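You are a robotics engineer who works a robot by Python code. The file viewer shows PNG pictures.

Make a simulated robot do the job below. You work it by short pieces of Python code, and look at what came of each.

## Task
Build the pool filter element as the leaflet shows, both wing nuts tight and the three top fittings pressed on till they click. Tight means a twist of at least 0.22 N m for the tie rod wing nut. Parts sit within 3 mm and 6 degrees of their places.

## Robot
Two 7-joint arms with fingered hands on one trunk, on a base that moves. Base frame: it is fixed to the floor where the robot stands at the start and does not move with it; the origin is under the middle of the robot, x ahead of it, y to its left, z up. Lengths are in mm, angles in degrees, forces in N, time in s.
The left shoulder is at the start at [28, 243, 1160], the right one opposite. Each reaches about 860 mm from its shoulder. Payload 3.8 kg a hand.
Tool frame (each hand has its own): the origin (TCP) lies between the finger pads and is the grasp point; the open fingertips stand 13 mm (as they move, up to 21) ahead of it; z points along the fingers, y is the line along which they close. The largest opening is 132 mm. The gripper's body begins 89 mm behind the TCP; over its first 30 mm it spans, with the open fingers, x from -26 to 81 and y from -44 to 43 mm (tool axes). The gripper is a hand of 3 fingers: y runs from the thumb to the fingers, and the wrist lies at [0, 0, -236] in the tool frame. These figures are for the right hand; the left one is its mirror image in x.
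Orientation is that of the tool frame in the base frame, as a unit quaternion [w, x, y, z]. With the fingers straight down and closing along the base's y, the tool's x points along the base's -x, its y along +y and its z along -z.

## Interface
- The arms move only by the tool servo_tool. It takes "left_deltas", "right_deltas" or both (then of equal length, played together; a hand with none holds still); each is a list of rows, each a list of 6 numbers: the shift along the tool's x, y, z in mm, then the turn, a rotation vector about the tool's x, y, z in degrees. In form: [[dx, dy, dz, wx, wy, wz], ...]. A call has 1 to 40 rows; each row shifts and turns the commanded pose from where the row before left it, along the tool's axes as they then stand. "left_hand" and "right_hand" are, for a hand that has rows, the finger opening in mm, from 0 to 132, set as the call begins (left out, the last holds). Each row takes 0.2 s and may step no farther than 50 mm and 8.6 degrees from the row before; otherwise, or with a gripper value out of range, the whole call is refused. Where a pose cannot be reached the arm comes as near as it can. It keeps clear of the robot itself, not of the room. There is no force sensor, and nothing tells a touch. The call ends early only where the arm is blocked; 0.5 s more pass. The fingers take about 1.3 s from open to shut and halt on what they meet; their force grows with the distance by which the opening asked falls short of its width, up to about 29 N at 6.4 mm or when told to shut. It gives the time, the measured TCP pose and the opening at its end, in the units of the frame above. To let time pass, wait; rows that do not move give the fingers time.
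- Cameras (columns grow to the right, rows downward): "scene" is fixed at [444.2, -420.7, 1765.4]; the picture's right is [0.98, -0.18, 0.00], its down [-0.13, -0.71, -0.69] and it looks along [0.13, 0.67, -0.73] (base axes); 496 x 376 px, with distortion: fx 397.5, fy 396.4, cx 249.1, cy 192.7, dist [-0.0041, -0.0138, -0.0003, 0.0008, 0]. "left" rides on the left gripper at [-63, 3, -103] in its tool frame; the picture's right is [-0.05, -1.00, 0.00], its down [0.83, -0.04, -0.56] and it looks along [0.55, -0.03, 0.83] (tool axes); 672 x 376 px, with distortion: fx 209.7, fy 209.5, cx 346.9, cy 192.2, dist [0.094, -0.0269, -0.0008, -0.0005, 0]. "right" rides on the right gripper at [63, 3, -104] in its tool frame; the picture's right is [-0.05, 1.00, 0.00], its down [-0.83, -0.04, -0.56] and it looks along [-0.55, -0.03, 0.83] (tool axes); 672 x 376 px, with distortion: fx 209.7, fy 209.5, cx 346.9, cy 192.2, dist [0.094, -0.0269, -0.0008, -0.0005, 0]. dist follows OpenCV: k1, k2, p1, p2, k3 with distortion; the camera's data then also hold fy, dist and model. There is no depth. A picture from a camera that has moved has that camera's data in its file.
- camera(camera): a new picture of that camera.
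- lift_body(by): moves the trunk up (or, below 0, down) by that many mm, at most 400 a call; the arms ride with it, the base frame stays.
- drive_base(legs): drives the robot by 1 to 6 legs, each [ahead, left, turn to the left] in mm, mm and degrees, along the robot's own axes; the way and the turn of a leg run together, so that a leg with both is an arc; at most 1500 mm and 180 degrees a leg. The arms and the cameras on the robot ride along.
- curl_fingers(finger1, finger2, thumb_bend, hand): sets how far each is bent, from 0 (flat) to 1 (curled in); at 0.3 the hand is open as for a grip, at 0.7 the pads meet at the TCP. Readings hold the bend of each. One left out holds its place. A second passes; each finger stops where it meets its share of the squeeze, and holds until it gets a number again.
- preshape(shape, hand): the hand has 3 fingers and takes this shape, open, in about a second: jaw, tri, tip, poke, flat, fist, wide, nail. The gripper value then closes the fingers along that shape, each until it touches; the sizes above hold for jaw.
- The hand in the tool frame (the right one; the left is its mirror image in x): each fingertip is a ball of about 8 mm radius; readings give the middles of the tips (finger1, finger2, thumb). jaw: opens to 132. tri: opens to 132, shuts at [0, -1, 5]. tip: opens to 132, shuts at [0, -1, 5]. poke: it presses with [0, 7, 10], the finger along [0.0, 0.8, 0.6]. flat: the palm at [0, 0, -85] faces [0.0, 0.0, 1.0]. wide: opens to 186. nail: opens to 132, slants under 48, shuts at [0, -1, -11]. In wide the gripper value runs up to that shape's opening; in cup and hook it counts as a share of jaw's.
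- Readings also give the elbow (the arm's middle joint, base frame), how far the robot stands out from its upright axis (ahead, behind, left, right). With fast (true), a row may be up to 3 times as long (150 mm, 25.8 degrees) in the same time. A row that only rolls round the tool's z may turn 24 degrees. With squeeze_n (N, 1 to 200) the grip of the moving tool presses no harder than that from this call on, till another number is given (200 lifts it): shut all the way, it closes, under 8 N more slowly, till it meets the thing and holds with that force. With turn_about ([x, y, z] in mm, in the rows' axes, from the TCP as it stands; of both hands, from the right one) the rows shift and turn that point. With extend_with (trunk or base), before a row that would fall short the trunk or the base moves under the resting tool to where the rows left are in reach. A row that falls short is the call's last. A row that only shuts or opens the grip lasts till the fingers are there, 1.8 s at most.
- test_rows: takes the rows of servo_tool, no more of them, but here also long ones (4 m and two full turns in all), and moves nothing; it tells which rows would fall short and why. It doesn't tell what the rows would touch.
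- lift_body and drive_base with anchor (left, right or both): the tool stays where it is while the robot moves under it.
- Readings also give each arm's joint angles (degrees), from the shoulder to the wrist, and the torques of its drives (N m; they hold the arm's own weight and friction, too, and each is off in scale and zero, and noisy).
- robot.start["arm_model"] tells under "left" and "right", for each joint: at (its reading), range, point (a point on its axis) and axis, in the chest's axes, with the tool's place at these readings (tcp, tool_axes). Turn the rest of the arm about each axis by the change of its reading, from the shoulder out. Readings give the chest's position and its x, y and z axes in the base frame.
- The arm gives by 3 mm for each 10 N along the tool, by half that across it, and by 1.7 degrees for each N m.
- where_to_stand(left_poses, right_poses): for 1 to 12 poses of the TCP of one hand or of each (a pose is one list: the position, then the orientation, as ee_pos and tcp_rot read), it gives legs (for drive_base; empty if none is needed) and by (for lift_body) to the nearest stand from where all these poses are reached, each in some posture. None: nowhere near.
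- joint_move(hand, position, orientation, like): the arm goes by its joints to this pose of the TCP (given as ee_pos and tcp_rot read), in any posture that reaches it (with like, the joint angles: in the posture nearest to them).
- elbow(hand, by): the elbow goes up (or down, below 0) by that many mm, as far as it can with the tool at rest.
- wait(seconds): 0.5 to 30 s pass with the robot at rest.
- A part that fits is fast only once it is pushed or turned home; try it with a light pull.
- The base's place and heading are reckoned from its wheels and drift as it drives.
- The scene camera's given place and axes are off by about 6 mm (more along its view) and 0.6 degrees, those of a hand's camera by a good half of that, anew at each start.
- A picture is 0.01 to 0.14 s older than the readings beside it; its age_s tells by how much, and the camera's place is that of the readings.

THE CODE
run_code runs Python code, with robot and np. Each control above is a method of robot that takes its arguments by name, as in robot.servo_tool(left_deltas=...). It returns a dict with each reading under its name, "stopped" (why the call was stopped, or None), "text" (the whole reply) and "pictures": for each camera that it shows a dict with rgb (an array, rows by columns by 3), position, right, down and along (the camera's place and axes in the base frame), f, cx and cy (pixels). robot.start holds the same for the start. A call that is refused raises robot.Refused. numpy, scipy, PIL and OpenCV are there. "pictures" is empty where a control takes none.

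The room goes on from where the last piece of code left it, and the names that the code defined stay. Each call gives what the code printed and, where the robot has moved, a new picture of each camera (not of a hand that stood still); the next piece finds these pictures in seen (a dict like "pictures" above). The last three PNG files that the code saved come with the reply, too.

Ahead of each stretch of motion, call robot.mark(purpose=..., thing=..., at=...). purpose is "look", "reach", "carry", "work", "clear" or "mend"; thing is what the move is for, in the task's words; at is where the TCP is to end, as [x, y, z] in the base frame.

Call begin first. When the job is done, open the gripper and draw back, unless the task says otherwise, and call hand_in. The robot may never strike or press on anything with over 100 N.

Request:
begin()

```text
The code runs in /workdir/runs/start0.
time: 0.0
left_ee_pos: [330.1, 376.8, 1077.5]
left_tcp_rot: [0.0, -0.001, 1.0, 0.0]
left_grip_width: 132.0
left_shape: jaw
left_bend: [0.3, 0.3, 0.3]
left_fingertips: [[-12.1, 74.0, 4.9], [11.7, 74.3, 4.6], [0.2, -75.8, 4.6]]
left_joint angles: [20.4, 118.8, 5.3, 119.3, -59.4, 86.5, -56.0]
left_joint torques: [6.03, 10.28, 4.23, -2.87, -0.05, -0.02, 0.04]
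left_elbow: [70.7, 522.3, 1316.9]
right_ee_pos: [370.6, 20.4, 1116.0]
right_tcp_rot: [-0.001, 0.0, 1.0, 0.0]
right_grip_width: 131.7
right_shape: jaw
right_bend: [0.3, 0.3, 0.3]
right_fingertips: [[11.6, 74.3, 4.6], [-12.6, 73.6, 5.3], [0.3, -74.9, 3.7]]
right_joint angles: [111.2, 34.0, -56.1, 99.1, 105.5, -107.1, 3.3]
right_joint torques: [13.65, 5.03, 6.66, -1.96, 0.06, -0.13, 0.02]
right_elbow: [360.6, -261.4, 1256.7]
trunk travel left (down, up): [-459.0, 22.0]
robot x, y, heading: [1.5, -0.9, -0.1]
stands out: [439.0, 280.0, 601.0, 324.0]
chest position: [2.0, -0.0, 1164.7]
chest axes: [[0.9746, 0.0, -0.2242], [0.0, 1.0, 0.0], [0.2242, 0.0, 0.9746]]
at 0 s; pictures: scene, right, left
```

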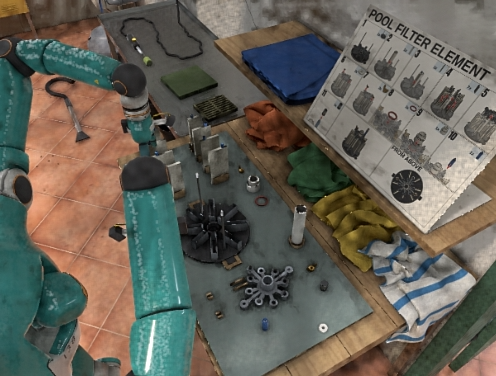

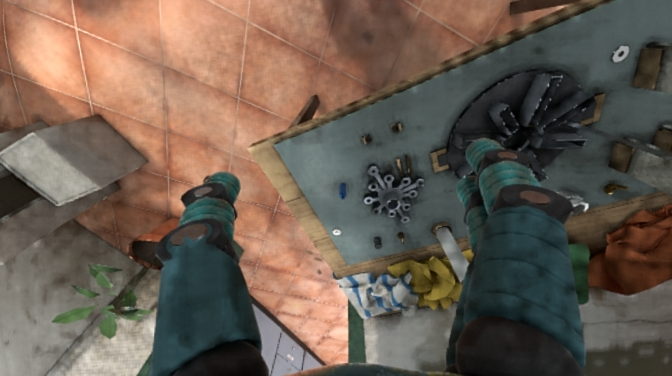

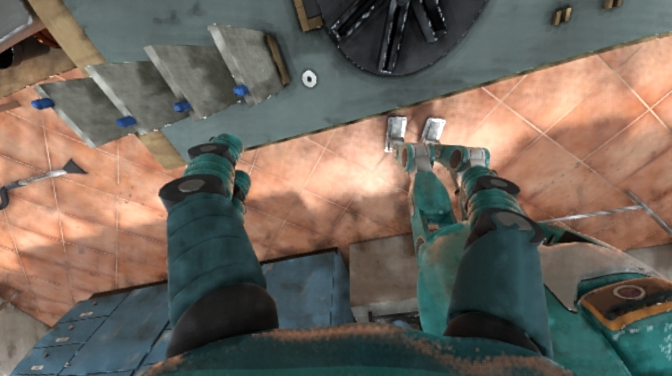

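```python
import cv2, os
from PIL import Image
print(robot.start.keys())
P=robot.start['pictures']
for k,v in P.items():
    print(k,{a:(b if a!='rgb' else b.shape) for a,b in v.items()})
def crop(im,x0,y0,x1,y1,s,name):
    a=im[y0:y1,x0:x1]
    a=cv2.resize(a,None,fx=s,fy=s,interpolation=cv2.INTER_CUBIC)
    Image.fromarray(a).save(name)
crop(P['scene']['rgb'],296,0,496,240,5,'leaf.png')
crop(P['scene']['rgb'],130,100,380,376,4,'parts.png')
print(robot.start['arm_model'])
print(os.getcwd(), os.listdir('.'))
```

```text
dict_keys(['stopped', 'text', 'time', 'left_ee_pos', 'left_tcp_rot', 'left_grip_width', 'left_shape', 'left_bend', 'left_fingertips', 'left_joint angles', 'left_joint torques', 'left_elbow', 'right_ee_pos', 'right_tcp_rot', 'right_grip_width', 'right_shape', 'right_bend', 'right_fingertips', 'right_joint angles', 'right_joint torques', 'right_elbow', 'trunk travel left (down, up)', 'robot x, y, heading', 'stands out', 'chest position', 'chest axes', 'pictures', 'arm_model'])
scene {'position': array([ 444.2, -420.7, 1765.4]), 'right': array([ 0.9829, -0.184 ,  0.    ]), 'down': array([-0.1338, -0.7147, -0.6865]), 'along': array([ 0.1263,  0.6747, -0.7272]), 'f': 397.5, 'cx': 249.1, 'cy': 192.7, 'fy': 396.4, 'dist': array([-0.0041, -0.0138, -0.0003,  0.0008,  0.    ]), 'model': 'radial', 'age_s': 0.07, 'rgb': (376, 496, 3)}
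right {'position': array([ 307.7,   22.8, 1219.1]), 'right': array([ 5.190e-02,  9.986e-01, -5.000e-04]), 'down': array([ 0.8313, -0.0429,  0.554 ]), 'along': array([ 0.5533, -0.0292, -0.8325]), 'f': 209.7, 'cx': 346.9, 'cy': 192.2, 'fy': 209.5, 'dist': array([ 0.094 , -0.0269, -0.0008, -0.0005,  0.    ]), 'model': 'radial', 'age_s': 0.044, 'rgb': (376, 672, 3)}
left {'position': array([ 393.7,  379.2, 1181.8]), 'right': array([ 5.250e-02, -9.987e-01,  9.000e-04]), 'down': array([-0.8306, -0.0432,  0.5552]), 'along': array([-0.5545, -0.0299, -0.8317]), 'f': 209.7, 'cx': 346.9, 'cy': 192.2, 'fy': 209.5, 'dist': array([ 0.094 , -0.0269, -0.0008, -0.0005,  0.    ]), 'model': 'radial', 'age_s': 0.025, 'rgb': (376, 672, 3)}
{'left': {'at': [20.43, 118.79, 5.3, 119.3, -59.39, 86.48, -56.05], 'range': [[-66.0, 170.0], [-23.0, 147.0], [-147.0, 147.0], [2.0, 144.0], [-164.0, 164.0], [-115.0, 115.0], [-172.0, 172.0]], 'point': [[20.0, 173.9, 0.0], [27.1, 242.5, 1.2], [20.3, 327.7, 46.6], [31.2, 522.0, 164.7], [120.5, 489.5, 194.6], [286.6, 376.6, 220.1], [298.9, 376.6, 166.5]], 'axis': [[0.0, -0.9553, -0.2955], [0.9371, -0.1032, 0.3335], [0.0702, -0.8801, -0.4695], [0.4271, 0.4519, -0.7832], [-0.8205, 0.5576, -0.1257], [0.5444, 0.8294, 0.1253], [-0.2242, 0.0, 0.9745]], 'slides': [False, False, False, False, False, False, False], 'tcp': [339.6, 376.6, -10.3], 'tool_axes': [[-0.9745, 0.0002, -0.2242], [0.0002, 1.0, 0.0001], [0.2242, 0.0, -0.9745]]}, 'right': {'at': [111.21, 33.97, -56.12, 99.11, 105.5, -107.09, 3.32], 'range': [[-66.0, 170.0], [-23.0, 147.0], [-147.0, 147.0], [2.0, 144.0], [-164.0, 164.0], [-115.0, 115.0], [-172.0, 172.0]], 'point': [[20.0, -173.9, 0.0], [39.0, -234.7, 26.5], [125.3, -251.5, 66.8], [327.4, -262.9, 170.9], [342.2, -172.7, 210.8], [318.0, 20.4, 266.3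], [330.3, 20.4, 212.7]], 'axis': [[0.0, -0.9553, 0.2955], [0.3618, -0.2755, -0.8906], [0.8926, -0.1734, 0.4162], [-0.4504, -0.2983, 0.8415], [-0.1198, 0.9542, 0.2742], [0.9729, 0.0578, 0.2238], [0.2241, 0.0001, -0.9746]], 'slides': [False, False, False, False, False, False, False], 'tcp': [370.9, 20.5, 35.9], 'tool_axes': [[-0.9746, 0.0, -0.2241], [0.0, 1.0, 0.0001], [0.2241, 0.0001, -0.9746]]}}
/workdir/runs/start0 ['now.json', '.link', 'leaf.png', '.new', 'parts.png', '.mark', '.shown', 'printed.txt', 'pics']
at 0 s; pictures: leaf.png, parts.png
```

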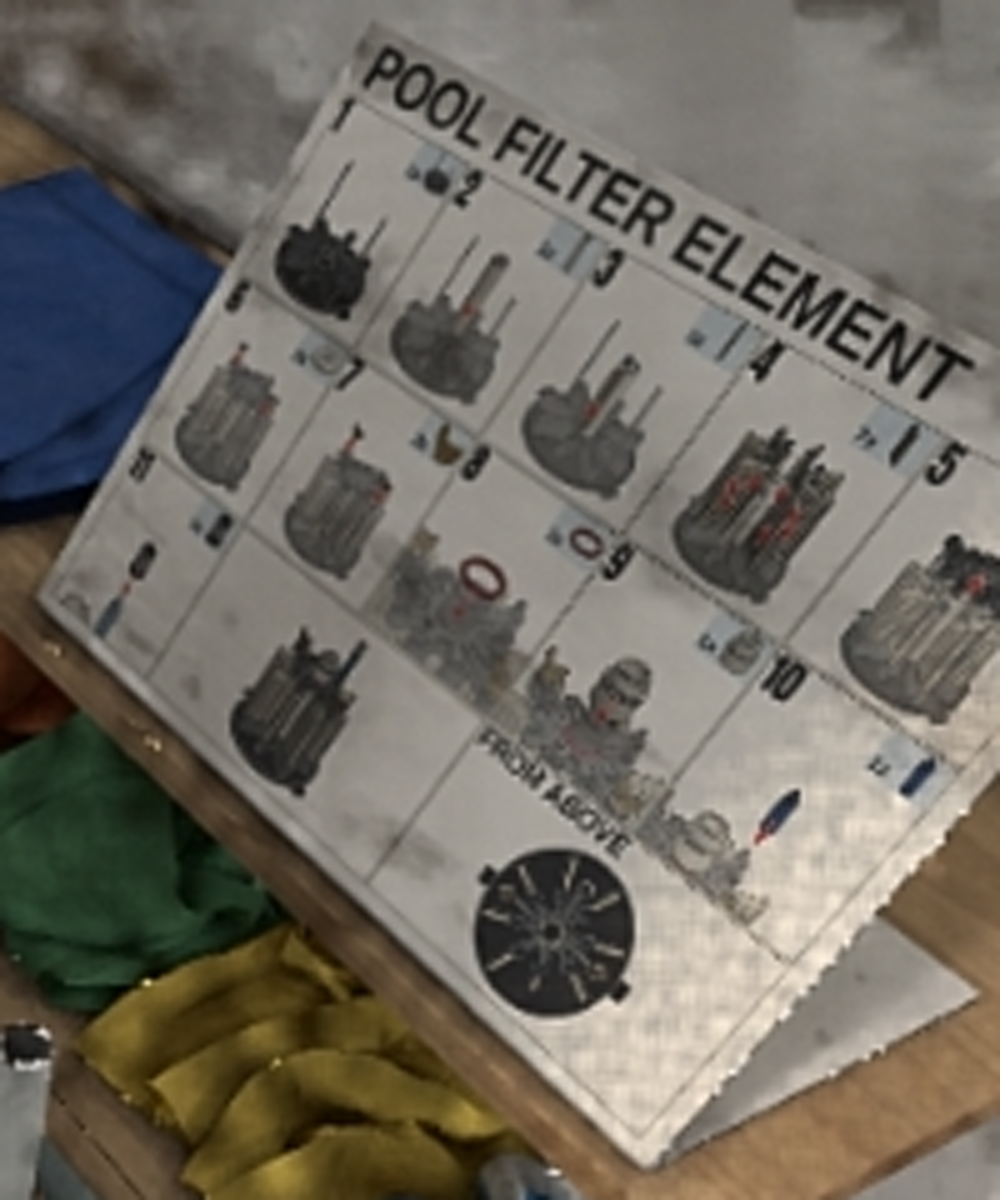

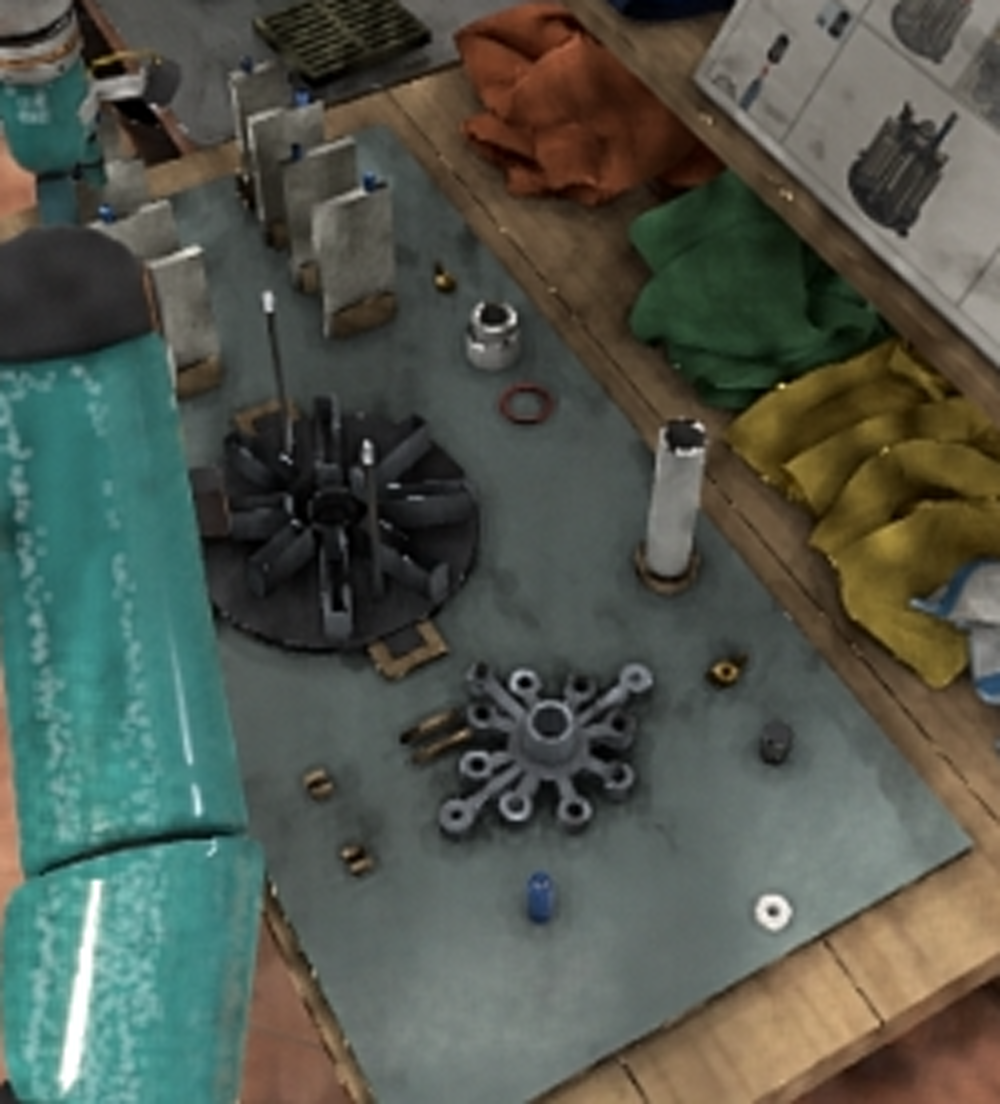

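```python
im=P['scene']['rgb']
src=np.float32([[296+372/5,22/5],[296+38/5,598/5],[296+650/5,1168/5],[296+1230/5,520/5]])
W,H=1500,1100
dst=np.float32([[0,0],[0,H],[W,H],[W,0]])
M=cv2.getPerspectiveTransform(src,dst)
Image.fromarray(cv2.warpPerspective(im,M,(W,H),flags=cv2.INTER_LANCZOS4)).save('leaf.png')
crop(P['right']['rgb'],300,20,672,320,4,'r.png')
crop(P['left']['rgb'],0,0,672,200,2.5,'l.png')
print(os.listdir('pics'))
```

```text
['001_scene.png', '001_right.png', '000_scene.png', '000_left.json', '001_right.json', '000_left.png', '000_scene.json', '000_right.png', '001_left.png', '001_left.json', '001_scene.json', '000_right.json']
at 0 s; pictures: leaf.png, r.png, l.png
```

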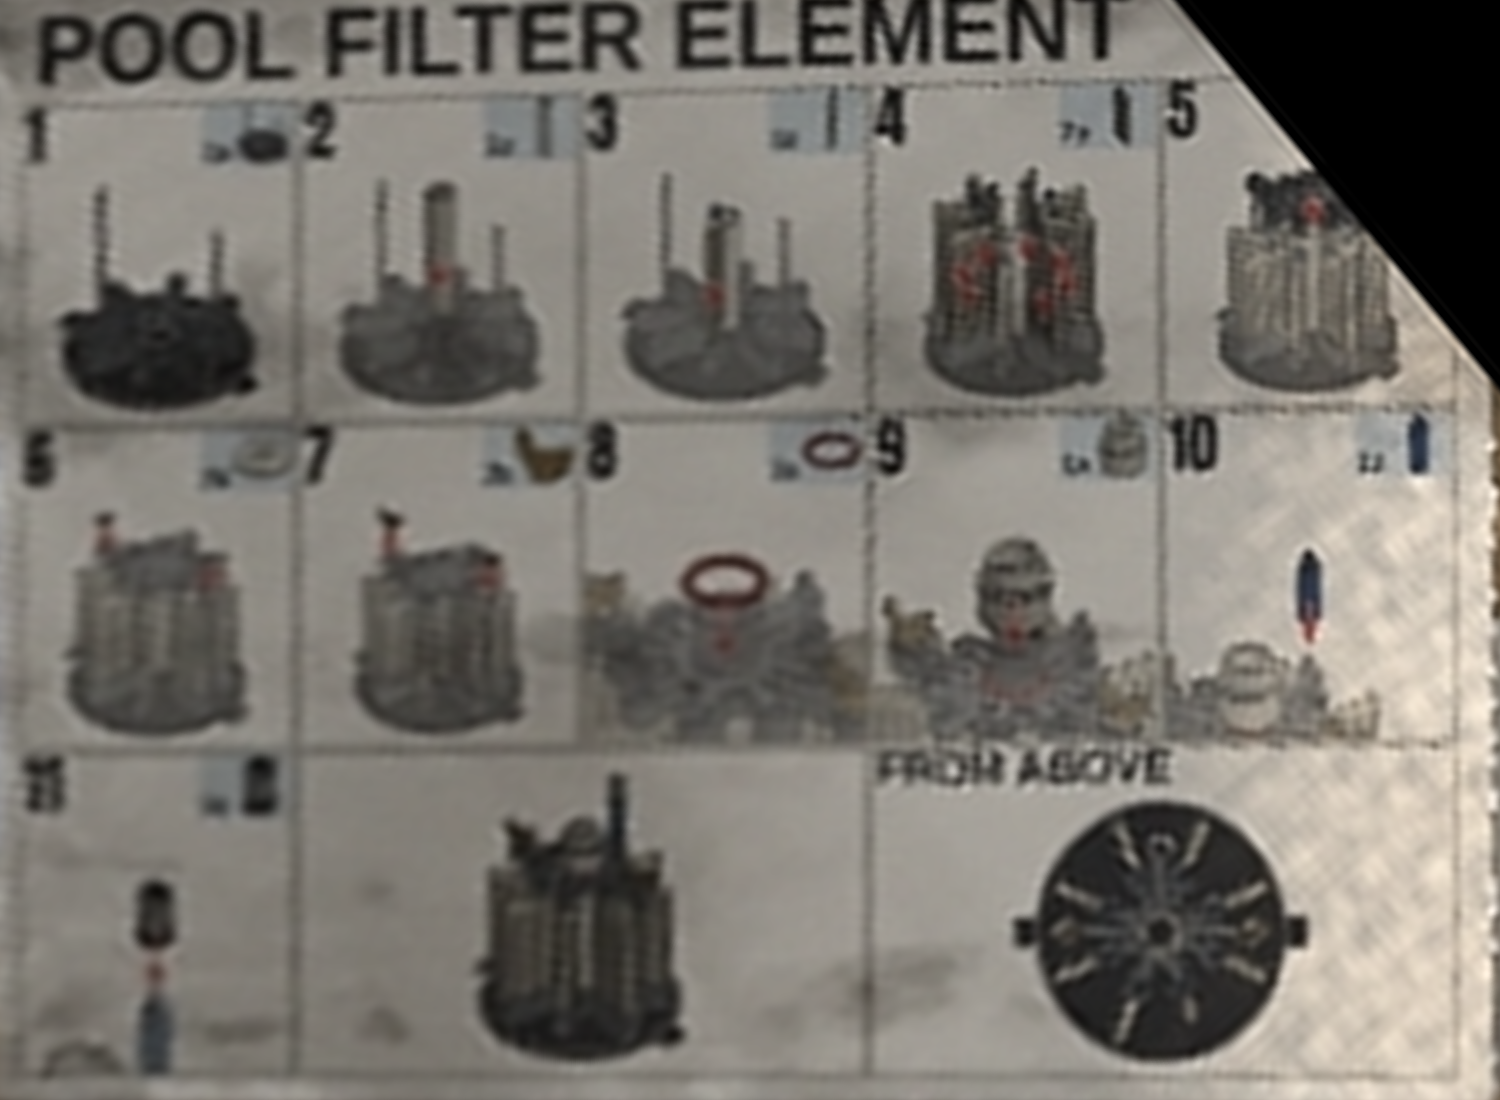

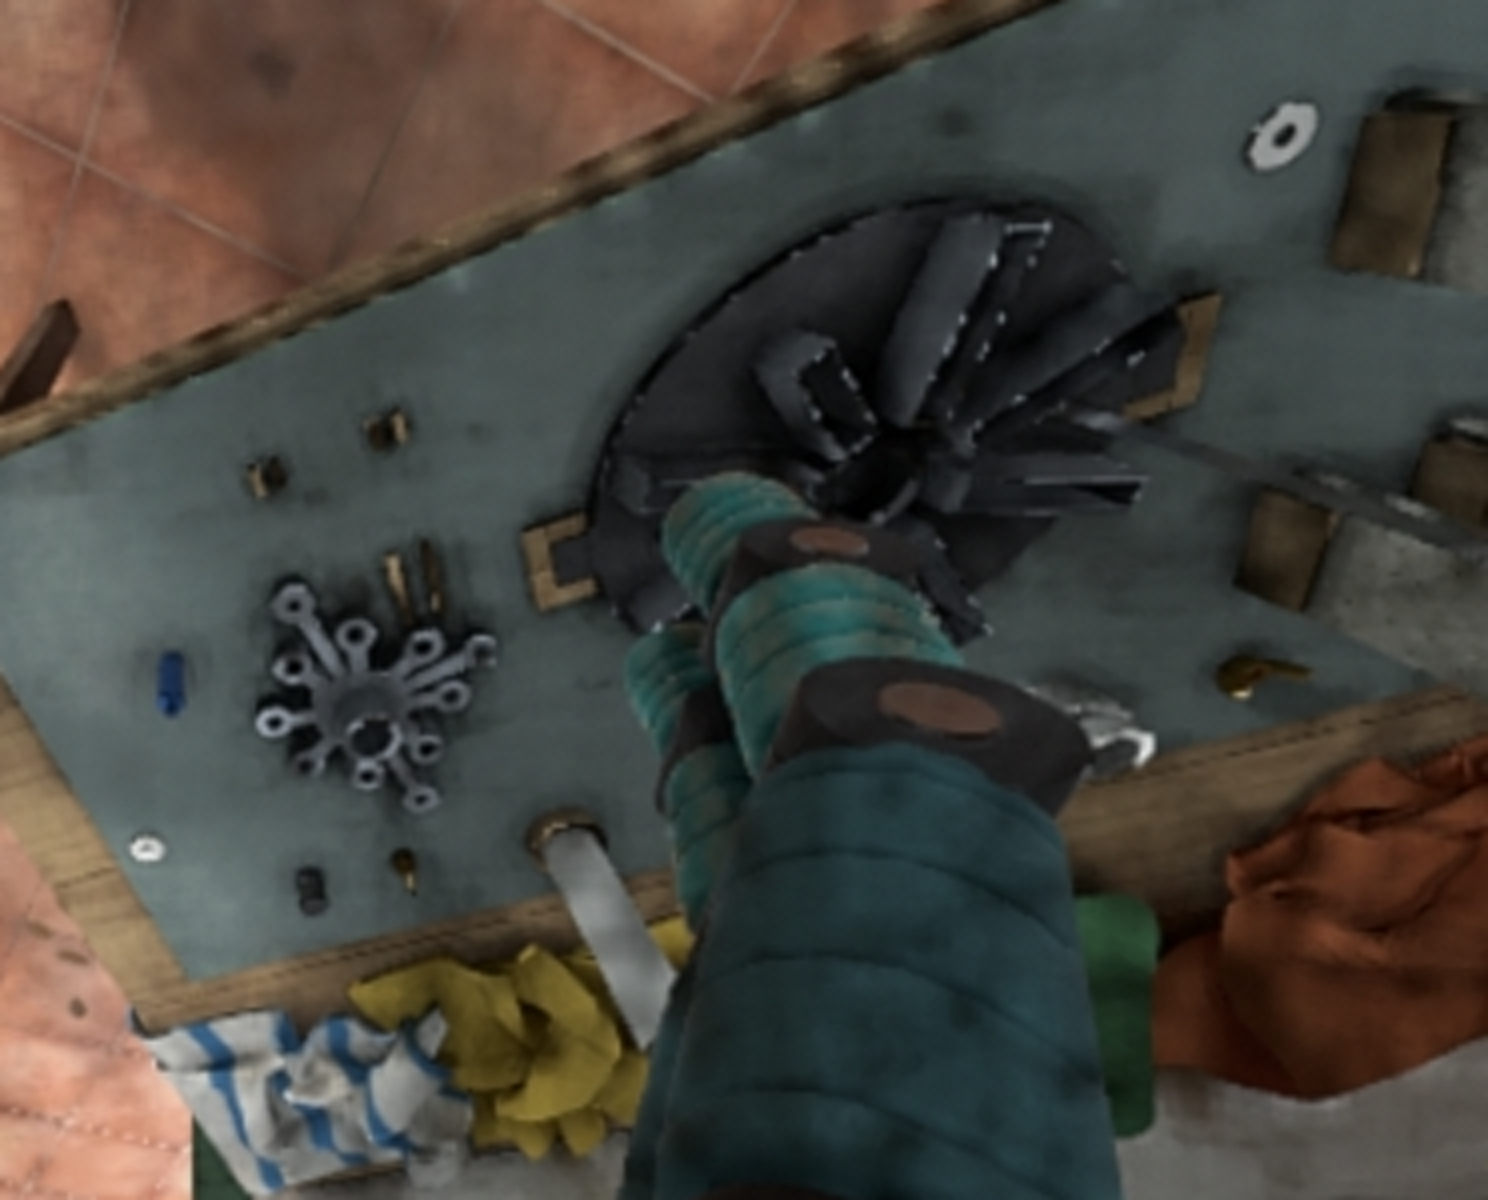

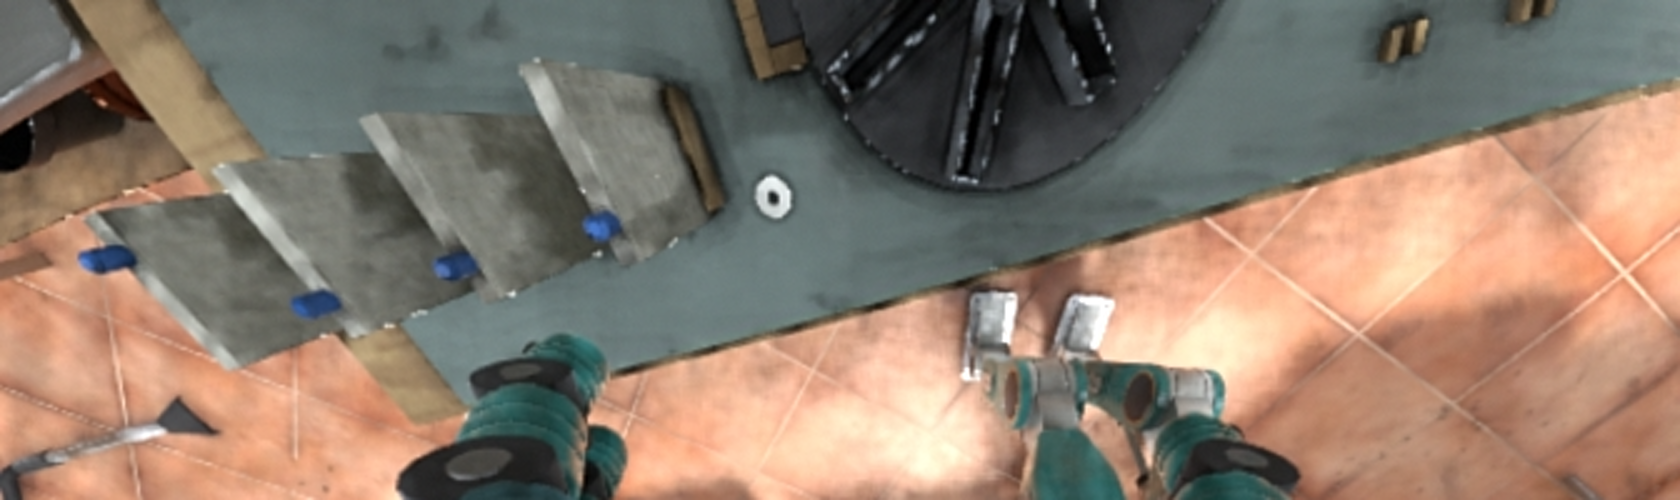

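```python
from scipy.spatial.transform import Rotation as Rot
np.set_printoptions(precision=1,suppress=True,linewidth=150)
def camK(c): return np.array([[c['f'],0,c['cx']],[0,c['fy'],c['cy']],[0,0,1.]])
def camR(c):
    M=np.array([c['right'],c['down'],c['along']],float)
    u,s,vt=np.linalg.svd(M); return u@vt
def ray(c,uv):
    p=cv2.undistortPointsIter(np.array([[uv]],float),camK(c),np.array(c['dist'],float),None,None,(3,100,1e-9))[0,0]
    d=camR(c).T@np.array([p[0],p[1],1.]); return np.array(c['position'],float),d/np.linalg.norm(d)
def proj(c,X):
    X=np.atleast_2d(np.array(X,float))
    Y=(X-c['position'])@camR(c).T
    p,_=cv2.projectPoints(Y,np.zeros(3),np.zeros(3),camK(c),np.array(c['dist'],float))
    return p[:,0,:]
def onz(c,uv,z):
    o,d=ray(c,uv); return o+d*(z-o[2])/d[2]
def tri(obs):
    A=np.zeros((3,3));b=np.zeros(3)
    for c,uv in obs:
        o,d=ray(c,uv);M=np.eye(3)-np.outer(d,d);A+=M;b+=M@o
    X=np.linalg.solve(A,b)
    return X,[float(np.round(np.linalg.norm(proj(c,X)[0]-uv),1)) for c,uv in obs]
def cp(x0,y0,s,u,v): return np.array([x0+(u+0.5)/s-0.5,y0+(v+0.5)/s-0.5])
S0,R0,L0=P['scene'],P['right'],P['left']
s=lambda u,v:(S0,cp(130,100,4,u,v)); r=lambda u,v:(R0,cp(300,20,4,u,v)); l=lambda u,v:(L0,cp(0,0,2.5,u,v))
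for n,o in dict(washer1=[s(773,912),r(147,848)],washer2=[r(1283,135),l(773,197)],hold1=[s(318,785),r(387,430),l(1404,40)],hold2=[s(356,859),r(266,477)],
   nut1=[s(724,672),r(403,862)],nut2=[s(445,283),r(1240,680)],blue=[s(540,880),r(172,708)],cap=[s(776,735),r(312,900)],man=[s(549,718),r(372,738)],
   manA=[s(455,815),r(293,600)],manB=[s(636,678),r(421,797)],tab=[s(385,678),r(524,532)],corner=[s(972,848),r(188,980)],out=[s(494,313),r(1125,745)]).items():
    print(n,*tri(o))
```

```text
washer1 [705.8 -26.  809.1] [0.2, 0.2]
washer2 [348.8 435.2 815.5] [4.1, 3.2]
hold1 [434.3 109.1 818.2] [0.8, 1.3, 0.9]
hold2 [453.1  53.7 815.3] [0.5, 0.6]
nut1 [724.9 145.8 812.2] [0.7, 0.7]
nut2 [601.6 574.2 811.8] [0.2, 0.4]
blue [561.    0.6 854.7] [0.2, 0.2]
cap [740.2  83.1 828.6] [0.4, 0.5]
man [590.2 109.6 851.2] [0.8, 0.9]
manA [519.6  68.5 820.7] [0.9, 1.0]
manB [662.1 149.6 818.2] [0.4, 0.5]
tab [491.3 185.7 811.4] [0.5, 0.7]
corner [847.2  -6.2 805.2] [0.0, 0.0]
out [633.6 520.7 823.6] [0.5, 1.1]
at 0 s; pictures: none, as the robot has not moved
```

```python
from PIL import ImageDraw
def ortho(c,z,x0,x1,y0,y1,s=1.0,grid=50,name=None):
    # picture: up=+x, left=+y
    xs=x1-(np.arange(int((x1-x0)*s))+.5)/s; ys=y1-(np.arange(int((y1-y0)*s))+.5)/s
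    X,Y=np.meshgrid(xs,ys,indexing='ij')
    Pn=np.stack([X,Y,np.full_like(X,z)],-1).reshape(-1,3)
    Q=(Pn-c['position'])@camR(c).T
    zz=np.maximum(Q[:,2],1e-3);a=Q[:,0]/zz;b=Q[:,1]/zz;r2=a*a+b*b
    k1,k2,p1,p2,k3=c['dist']
    rad=1+k1*r2+k2*r2*r2
    u=c['f']*(a*rad+2*p1*a*b+p2*(r2+2*a*a))+c['cx'];v=c['fy']*(b*rad+p1*(r2+2*b*b)+2*p2*a*b)+c['cy']
    bad=(Q[:,2]<=1)|(r2>3.6);u[bad]=-10;v[bad]=-10
    im=cv2.remap(c['rgb'],u.reshape(X.shape).astype(np.float32),v.reshape(X.shape).astype(np.float32),cv2.INTER_CUBIC)
    I=Image.fromarray(im)
    if grid:
        d=ImageDraw.Draw(I,'RGBA')
        for x in np.arange(np.ceil(x0/grid)*grid,x1,grid):
            d.line([(0,(x1-x)*s),(I.width,(x1-x)*s)],fill=(255,255,0,70));d.text((2,(x1-x)*s),'%d'%x,fill=(255,255,0,255))
        for y in np.arange(np.ceil(y0/grid)*grid,y1,grid):
            d.line([((y1-y)*s,0),((y1-y)*s,I.height)],fill=(255,255,0,70));d.text(((y1-y)*s+2,2),'%d'%y,fill=(255,255,0,255))
    if name: I.save(name)
    return I
ortho(S0,808,150,950,-200,950,1.3,name='a.png');ortho(R0,808,150,950,-200,950,1.3,name='b.png');ortho(L0,808,150,950,-200,950,1.3,name='c.png')
```

```text
at 0 s; pictures: a.png, b.png, c.png
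```

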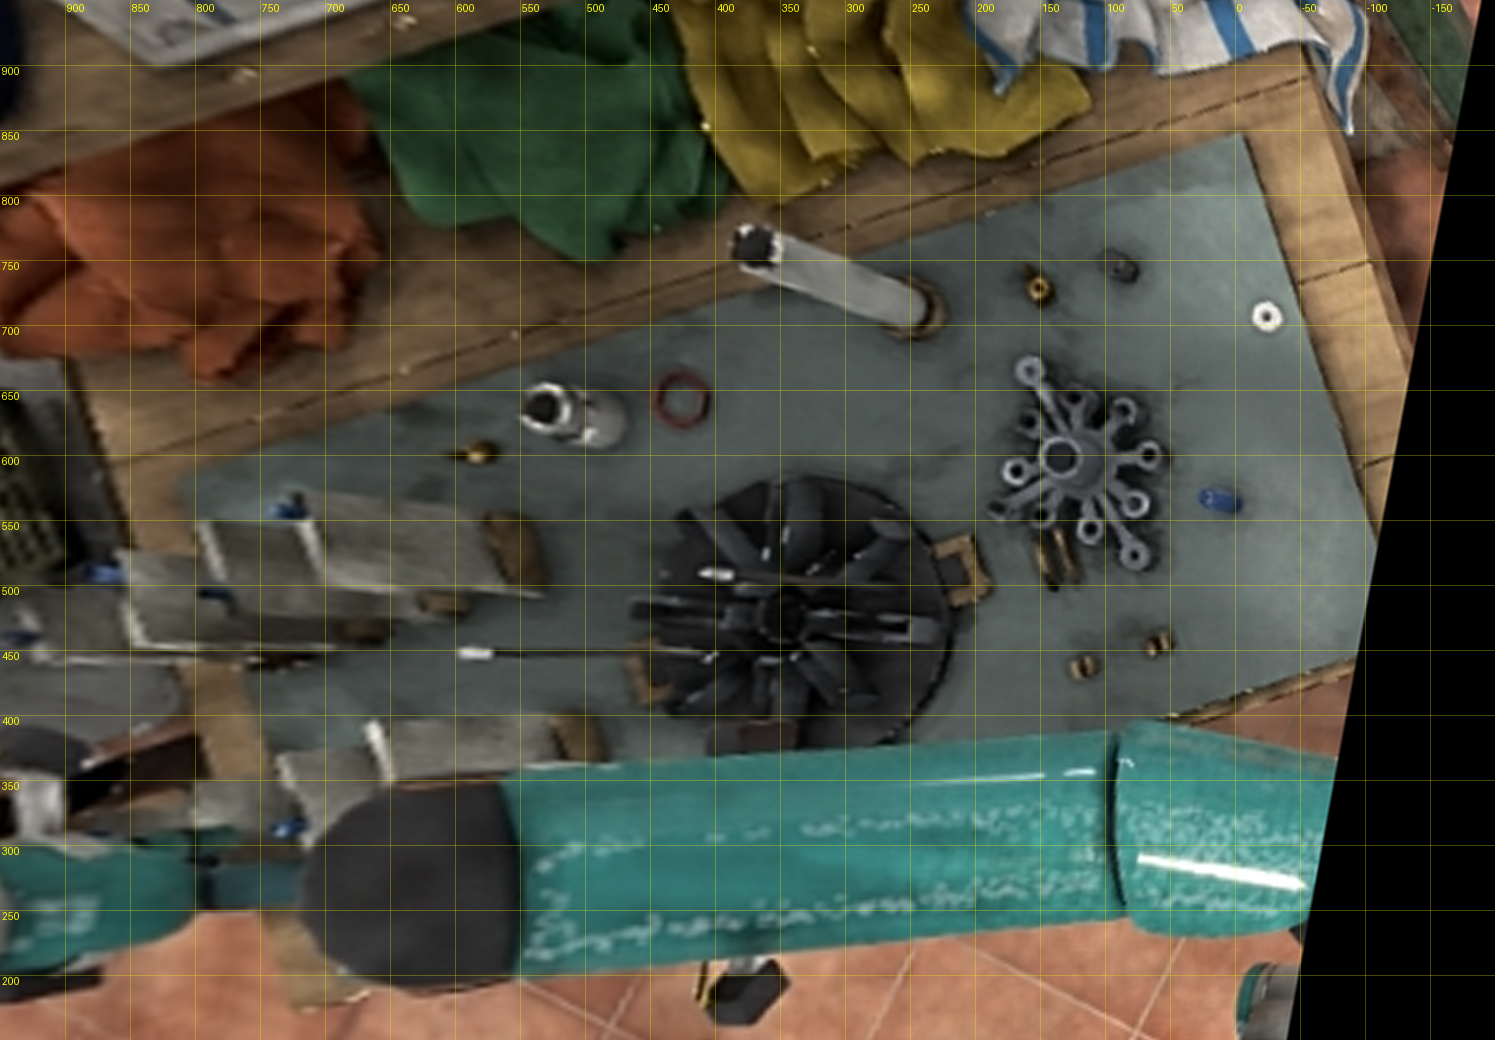

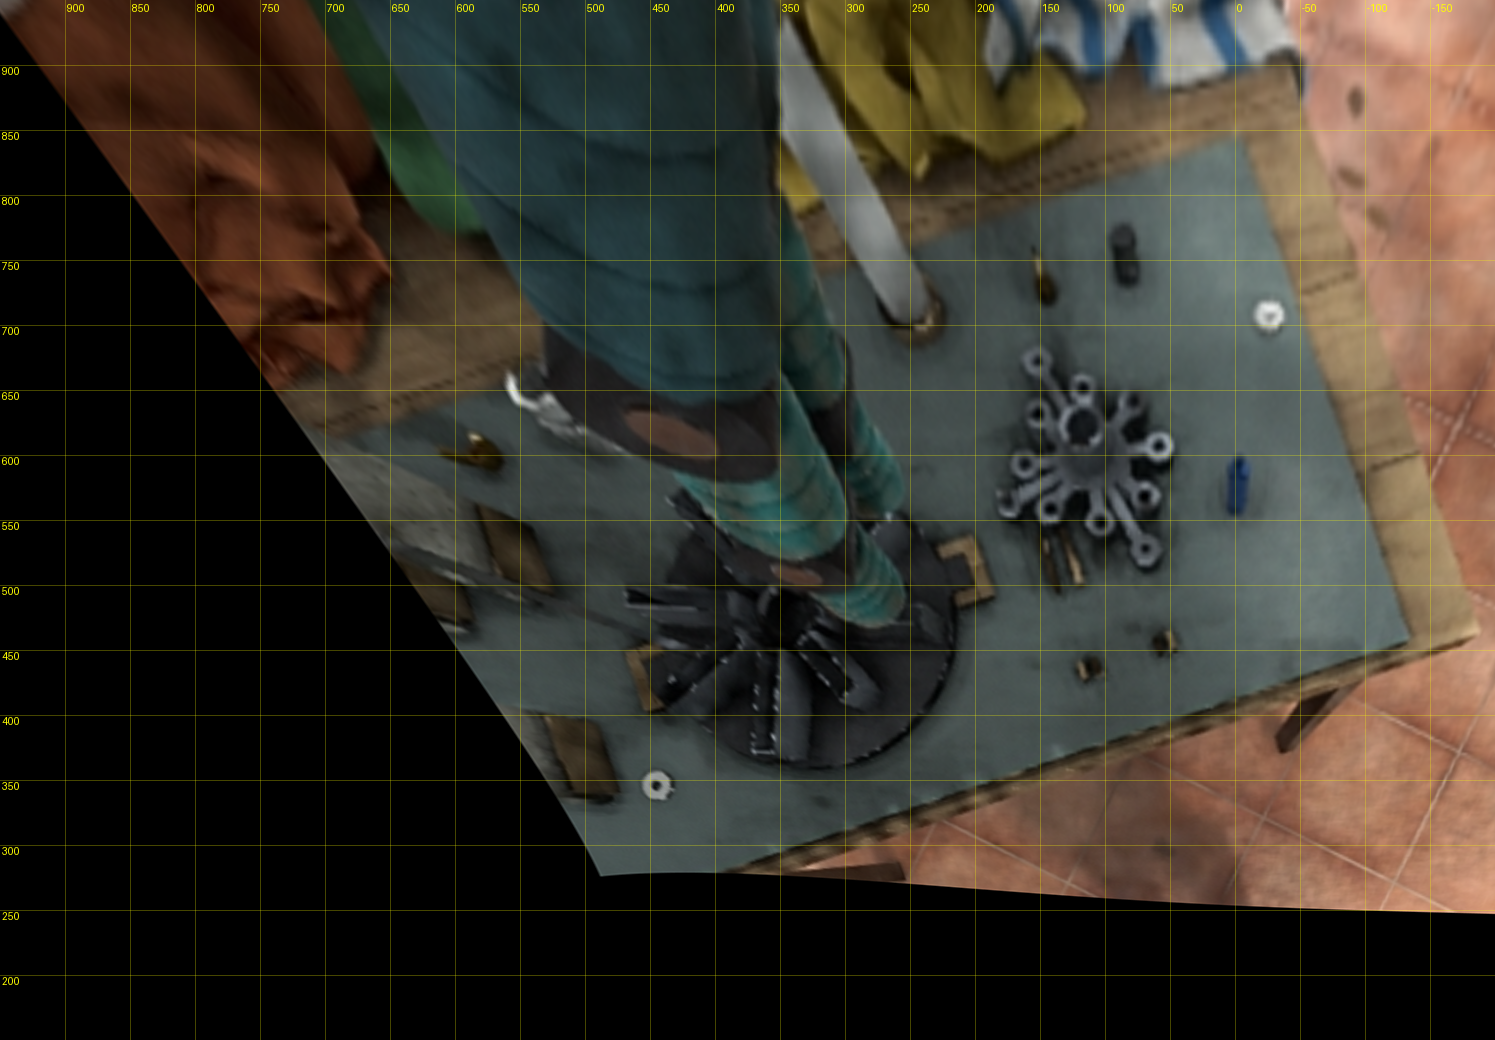

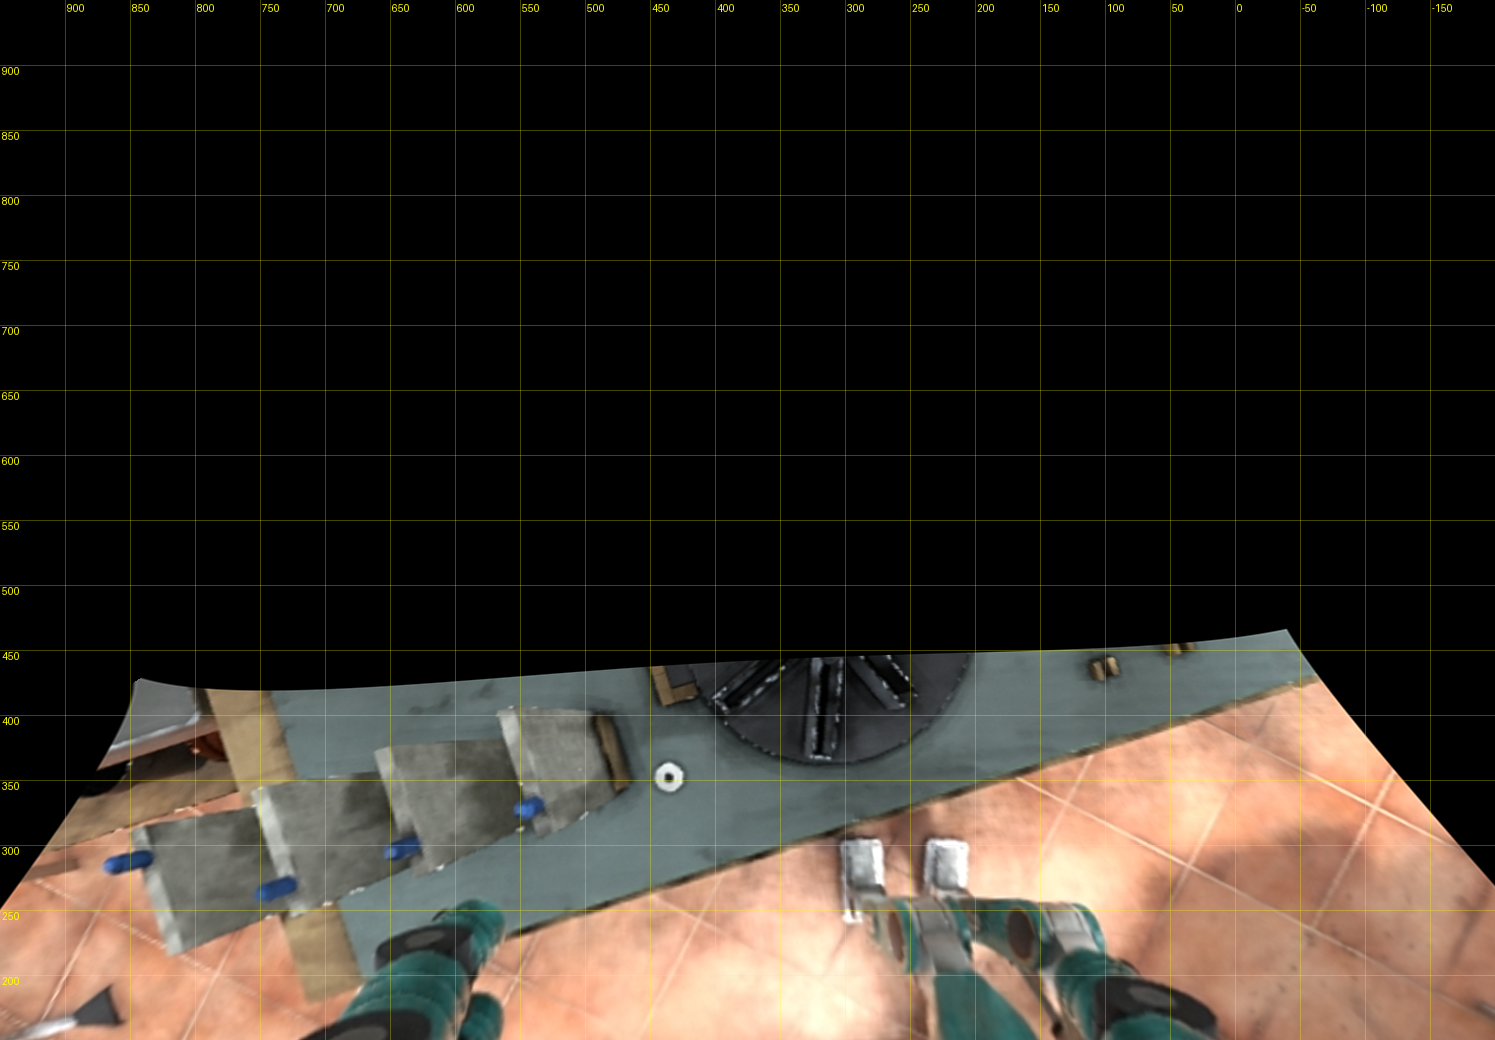

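```python
def shot(name,n=1):
    cs=[robot.camera(camera=name)['pictures'][name] for i in range(n)]
    c=dict(cs[-1]); c['rgb']=np.mean([k['rgb'].astype(float) for k in cs],0).round().astype(np.uint8)
    c['sd']=np.std([k['rgb'].astype(float) for k in cs],0).mean()
    return c
S0a=shot('scene',8);print(S0a['sd'])
def crop(im,x0,y0,x1,y1,s,name=None,gain=1.0,gam=1.0):
    a=im[y0:y1,x0:x1].astype(np.float32)
    a=cv2.resize(a,None,fx=s,fy=s,interpolation=cv2.INTER_CUBIC)
    a=(np.clip(a*gain/255,0,1)**gam*255).astype(np.uint8)
    I=Image.fromarray(a)
    if name: I.save(name)
    return I
crop(S0a['rgb'],140,100,280,280,7,'a.png',1.2,0.7)
crop(S0a['rgb'],200,170,350,350,7,'b.png',1.2,0.7)
def Rdown(yaw):
    # tool straight down, yaw=0: x->-X, y->+Y
    return Rot.from_euler('z',yaw,degrees=True).as_matrix()@np.diag([-1.,1,-1])
def q_of(R):
    q=Rot.from_matrix(R).as_quat();return [float(q[3]),float(q[0]),float(q[1]),float(q[2])]
def R_of(q): return Rot.from_quat([q[1],q[2],q[3],q[0]]).as_matrix()
def pose(p,R): return [float(v) for v in p]+q_of(R)
Lp=[pose(p,Rdown(17)) for p in [(365,500,950),(320,690,950),(525,555,950),(450,740,1100),(470,250,1130),(550,350,1130),(643,425,812),(350,440,812),(602,574,815),(400,300,1130)]]
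Rp=[pose(p,Rdown(17)) for p in [(712,245,950),(712,245,1100),(590,105,840),(706,-26,812),(725,146,815),(740,83,825),(561,0,840),(470,325,1130),(546,349,1120)]]
o=robot.where_to_stand(left_poses=Lp,right_poses=Rp);print(o['text'])
print(robot.where_to_stand(left_poses=Lp)['text']);print(robot.where_to_stand(right_poses=Rp)['text'])
```

```text
0.7058066351202886
legs: [[225.0, 75.0, 0.0], [0.0, 0.0, 15.0]]
by: 0.0
legs: [[75.0, 150.0, 0.0], [0.0, 0.0, -15.0]]
by: 0.0
legs: [[225.0, 300.0, 0.0]]
by: 0.0
at 0 s; pictures: scene, a.png, b.png
```

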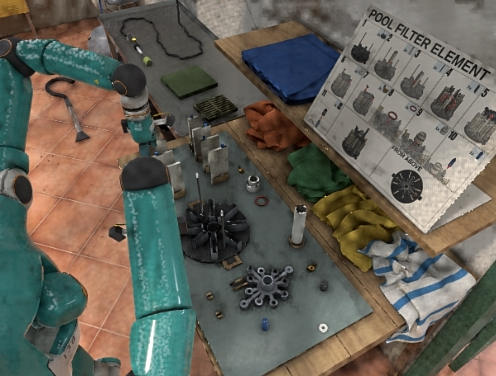

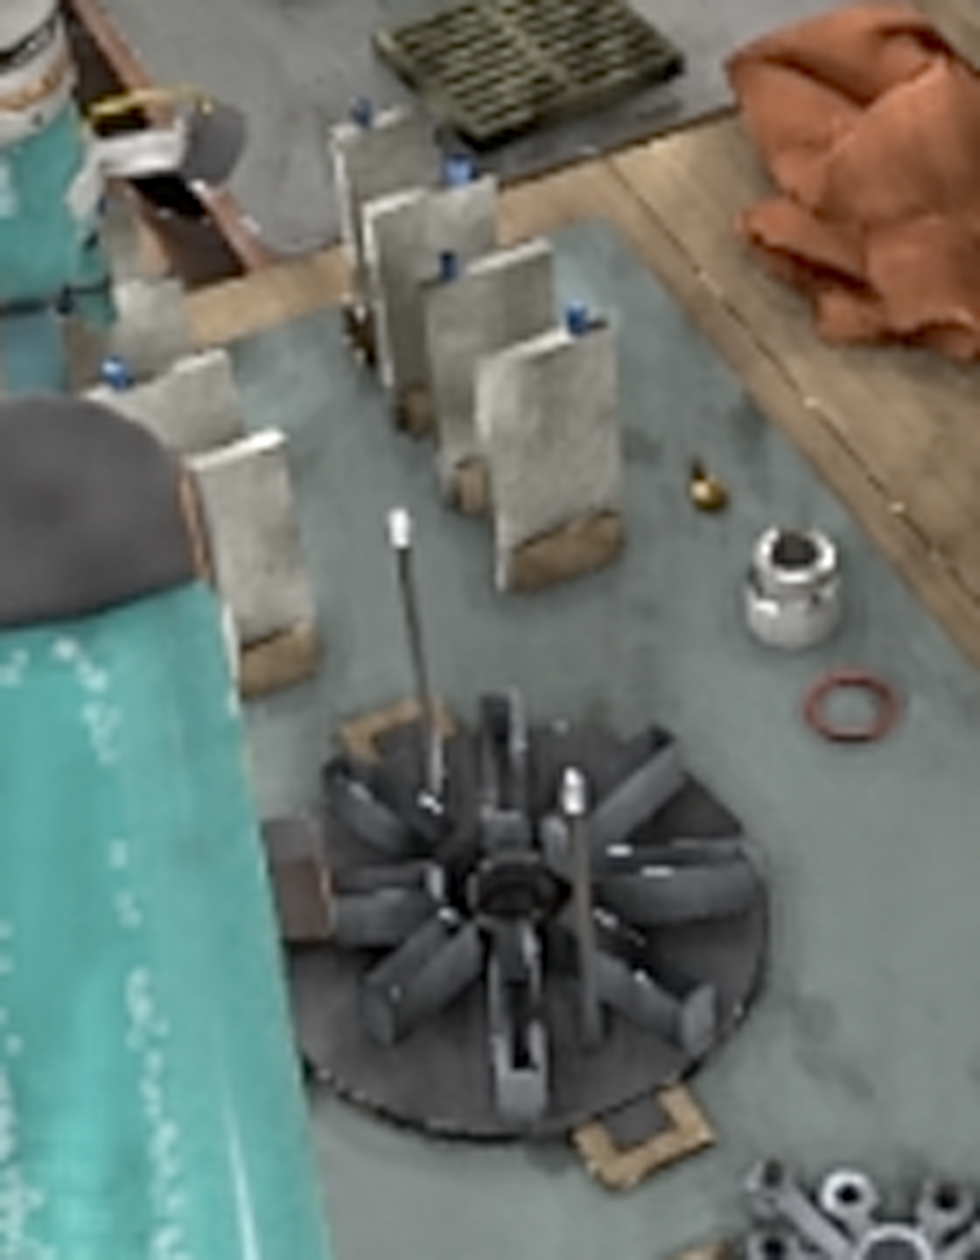

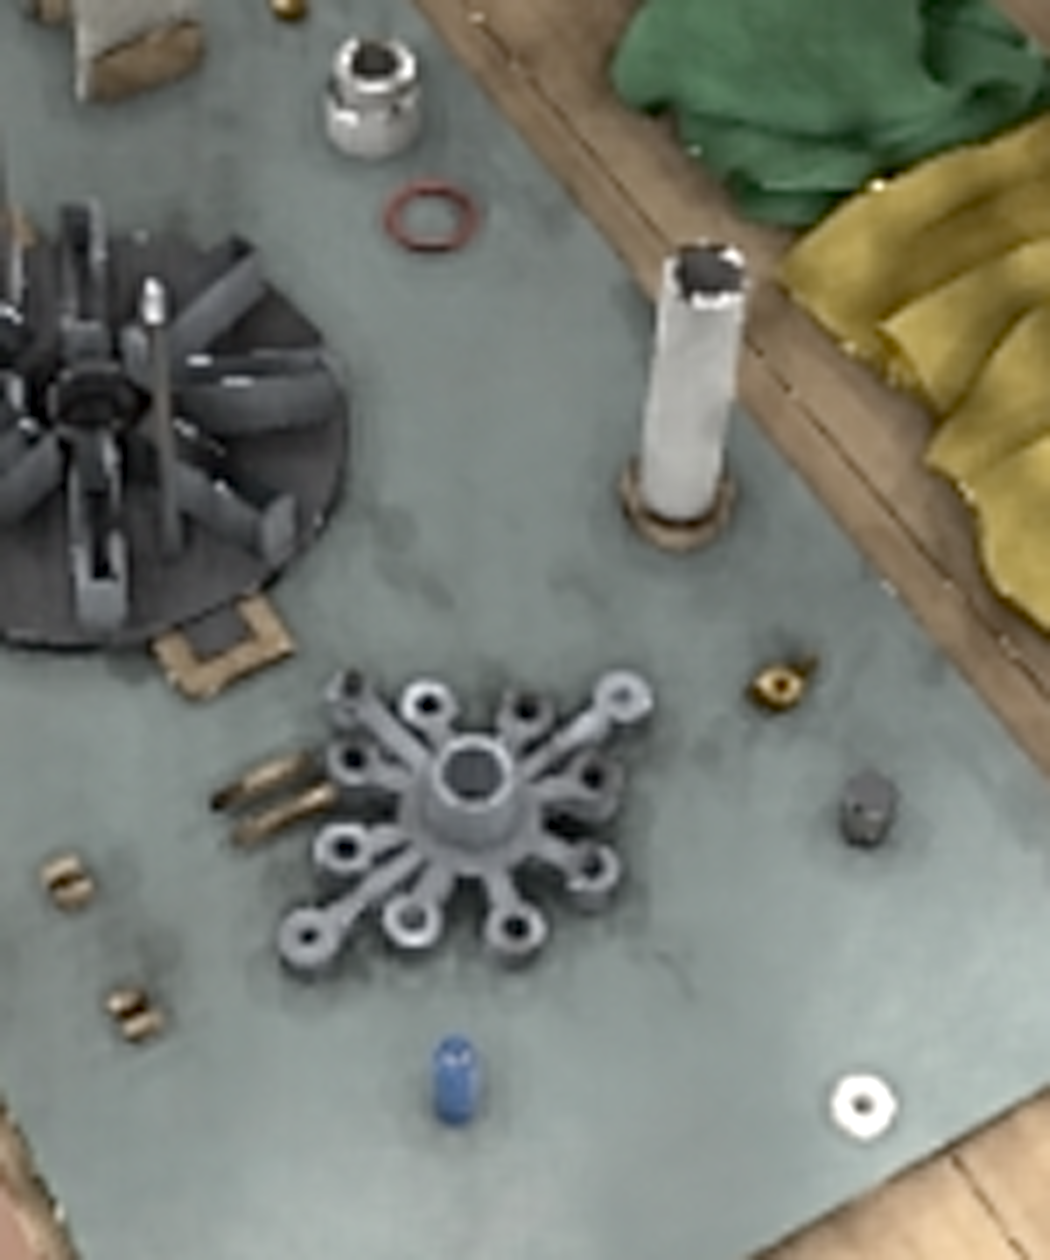

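```python
def draw(c,pts,s=2,box=None,name=None,gain=1.1,gam=0.8,lines=None,col=(255,255,0),r=2):
    if box is None: box=(0,0,c['rgb'].shape[1],c['rgb'].shape[0])
    x0,y0,x1,y1=box
    I=crop(c['rgb'],x0,y0,x1,y1,s,None,gain,gam);d=ImageDraw.Draw(I)
    f=lambda uv:((uv[0]-x0+.5)*s-.5,(uv[1]-y0+.5)*s-.5)
    if pts is not None and len(pts):
        for uv in proj(c,pts):
            u,v=f(uv);d.ellipse([u-r,v-r,u+r,v+r],fill=col)
    for L in (lines or []):
        d.line([f(uv) for uv in proj(c,L)],fill=col,width=1)
    if name: I.save(name)
    return I
lines=[[(x,0,z) for z in range(600,1201,100)] for x in (0,100,200)]
draw(S0a,np.concatenate(lines),2.5,None,'a.png',lines=lines)
lines=[[(x,y,z) for y in range(-200,201,50)] for x in (0,100,200) for z in (800,)]
draw(L0,np.concatenate(lines),2,None,'b.png',lines=lines)
print(onz(L0,(397,118),30),onz(L0,(435,120),30))
for top,bot in (((572,770),(592,1035)),((400,510),(435,800))):
    b=onz(S0,cp(140,100,7,*bot),818);o,d=ray(S0,cp(140,100,7,*top));t=((b[:2]-o[:2])@d[:2])/(d[:2]@d[:2]);print(b,o+t*d)
for top,bot in (((705,270),(678,505)),):
    b=onz(S0,cp(200,170,7,*bot),812);o,d=ray(S0,cp(200,170,7,*top));t=((b[:2]-o[:2])@d[:2])/(d[:2]@d[:2]);print(b,o+t*d)
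for top,bot in (((480,362),(503,590)),):
    b=onz(S0,cp(140,100,7,*bot),808);o,d=ray(S0,cp(140,100,7,*top));t=((b[:2]-o[:2])@d[:2])/(d[:2]@d[:2]);print(b,o+t*d)
```

```text
[109.7  98.5  30. ] [ 106.7 -101.7   30. ]
[497.3 256.6 818. ] [497.6 256.5 986. ]
[446.6 396.1 818. ] [448.2 396.1 996.9]
[710.4 242.  812. ] [707.9 243.  962.5]
[492.8 531.7 808. ] [492.5 531.7 953. ]
at 0 s; pictures: a.png, b.png
```

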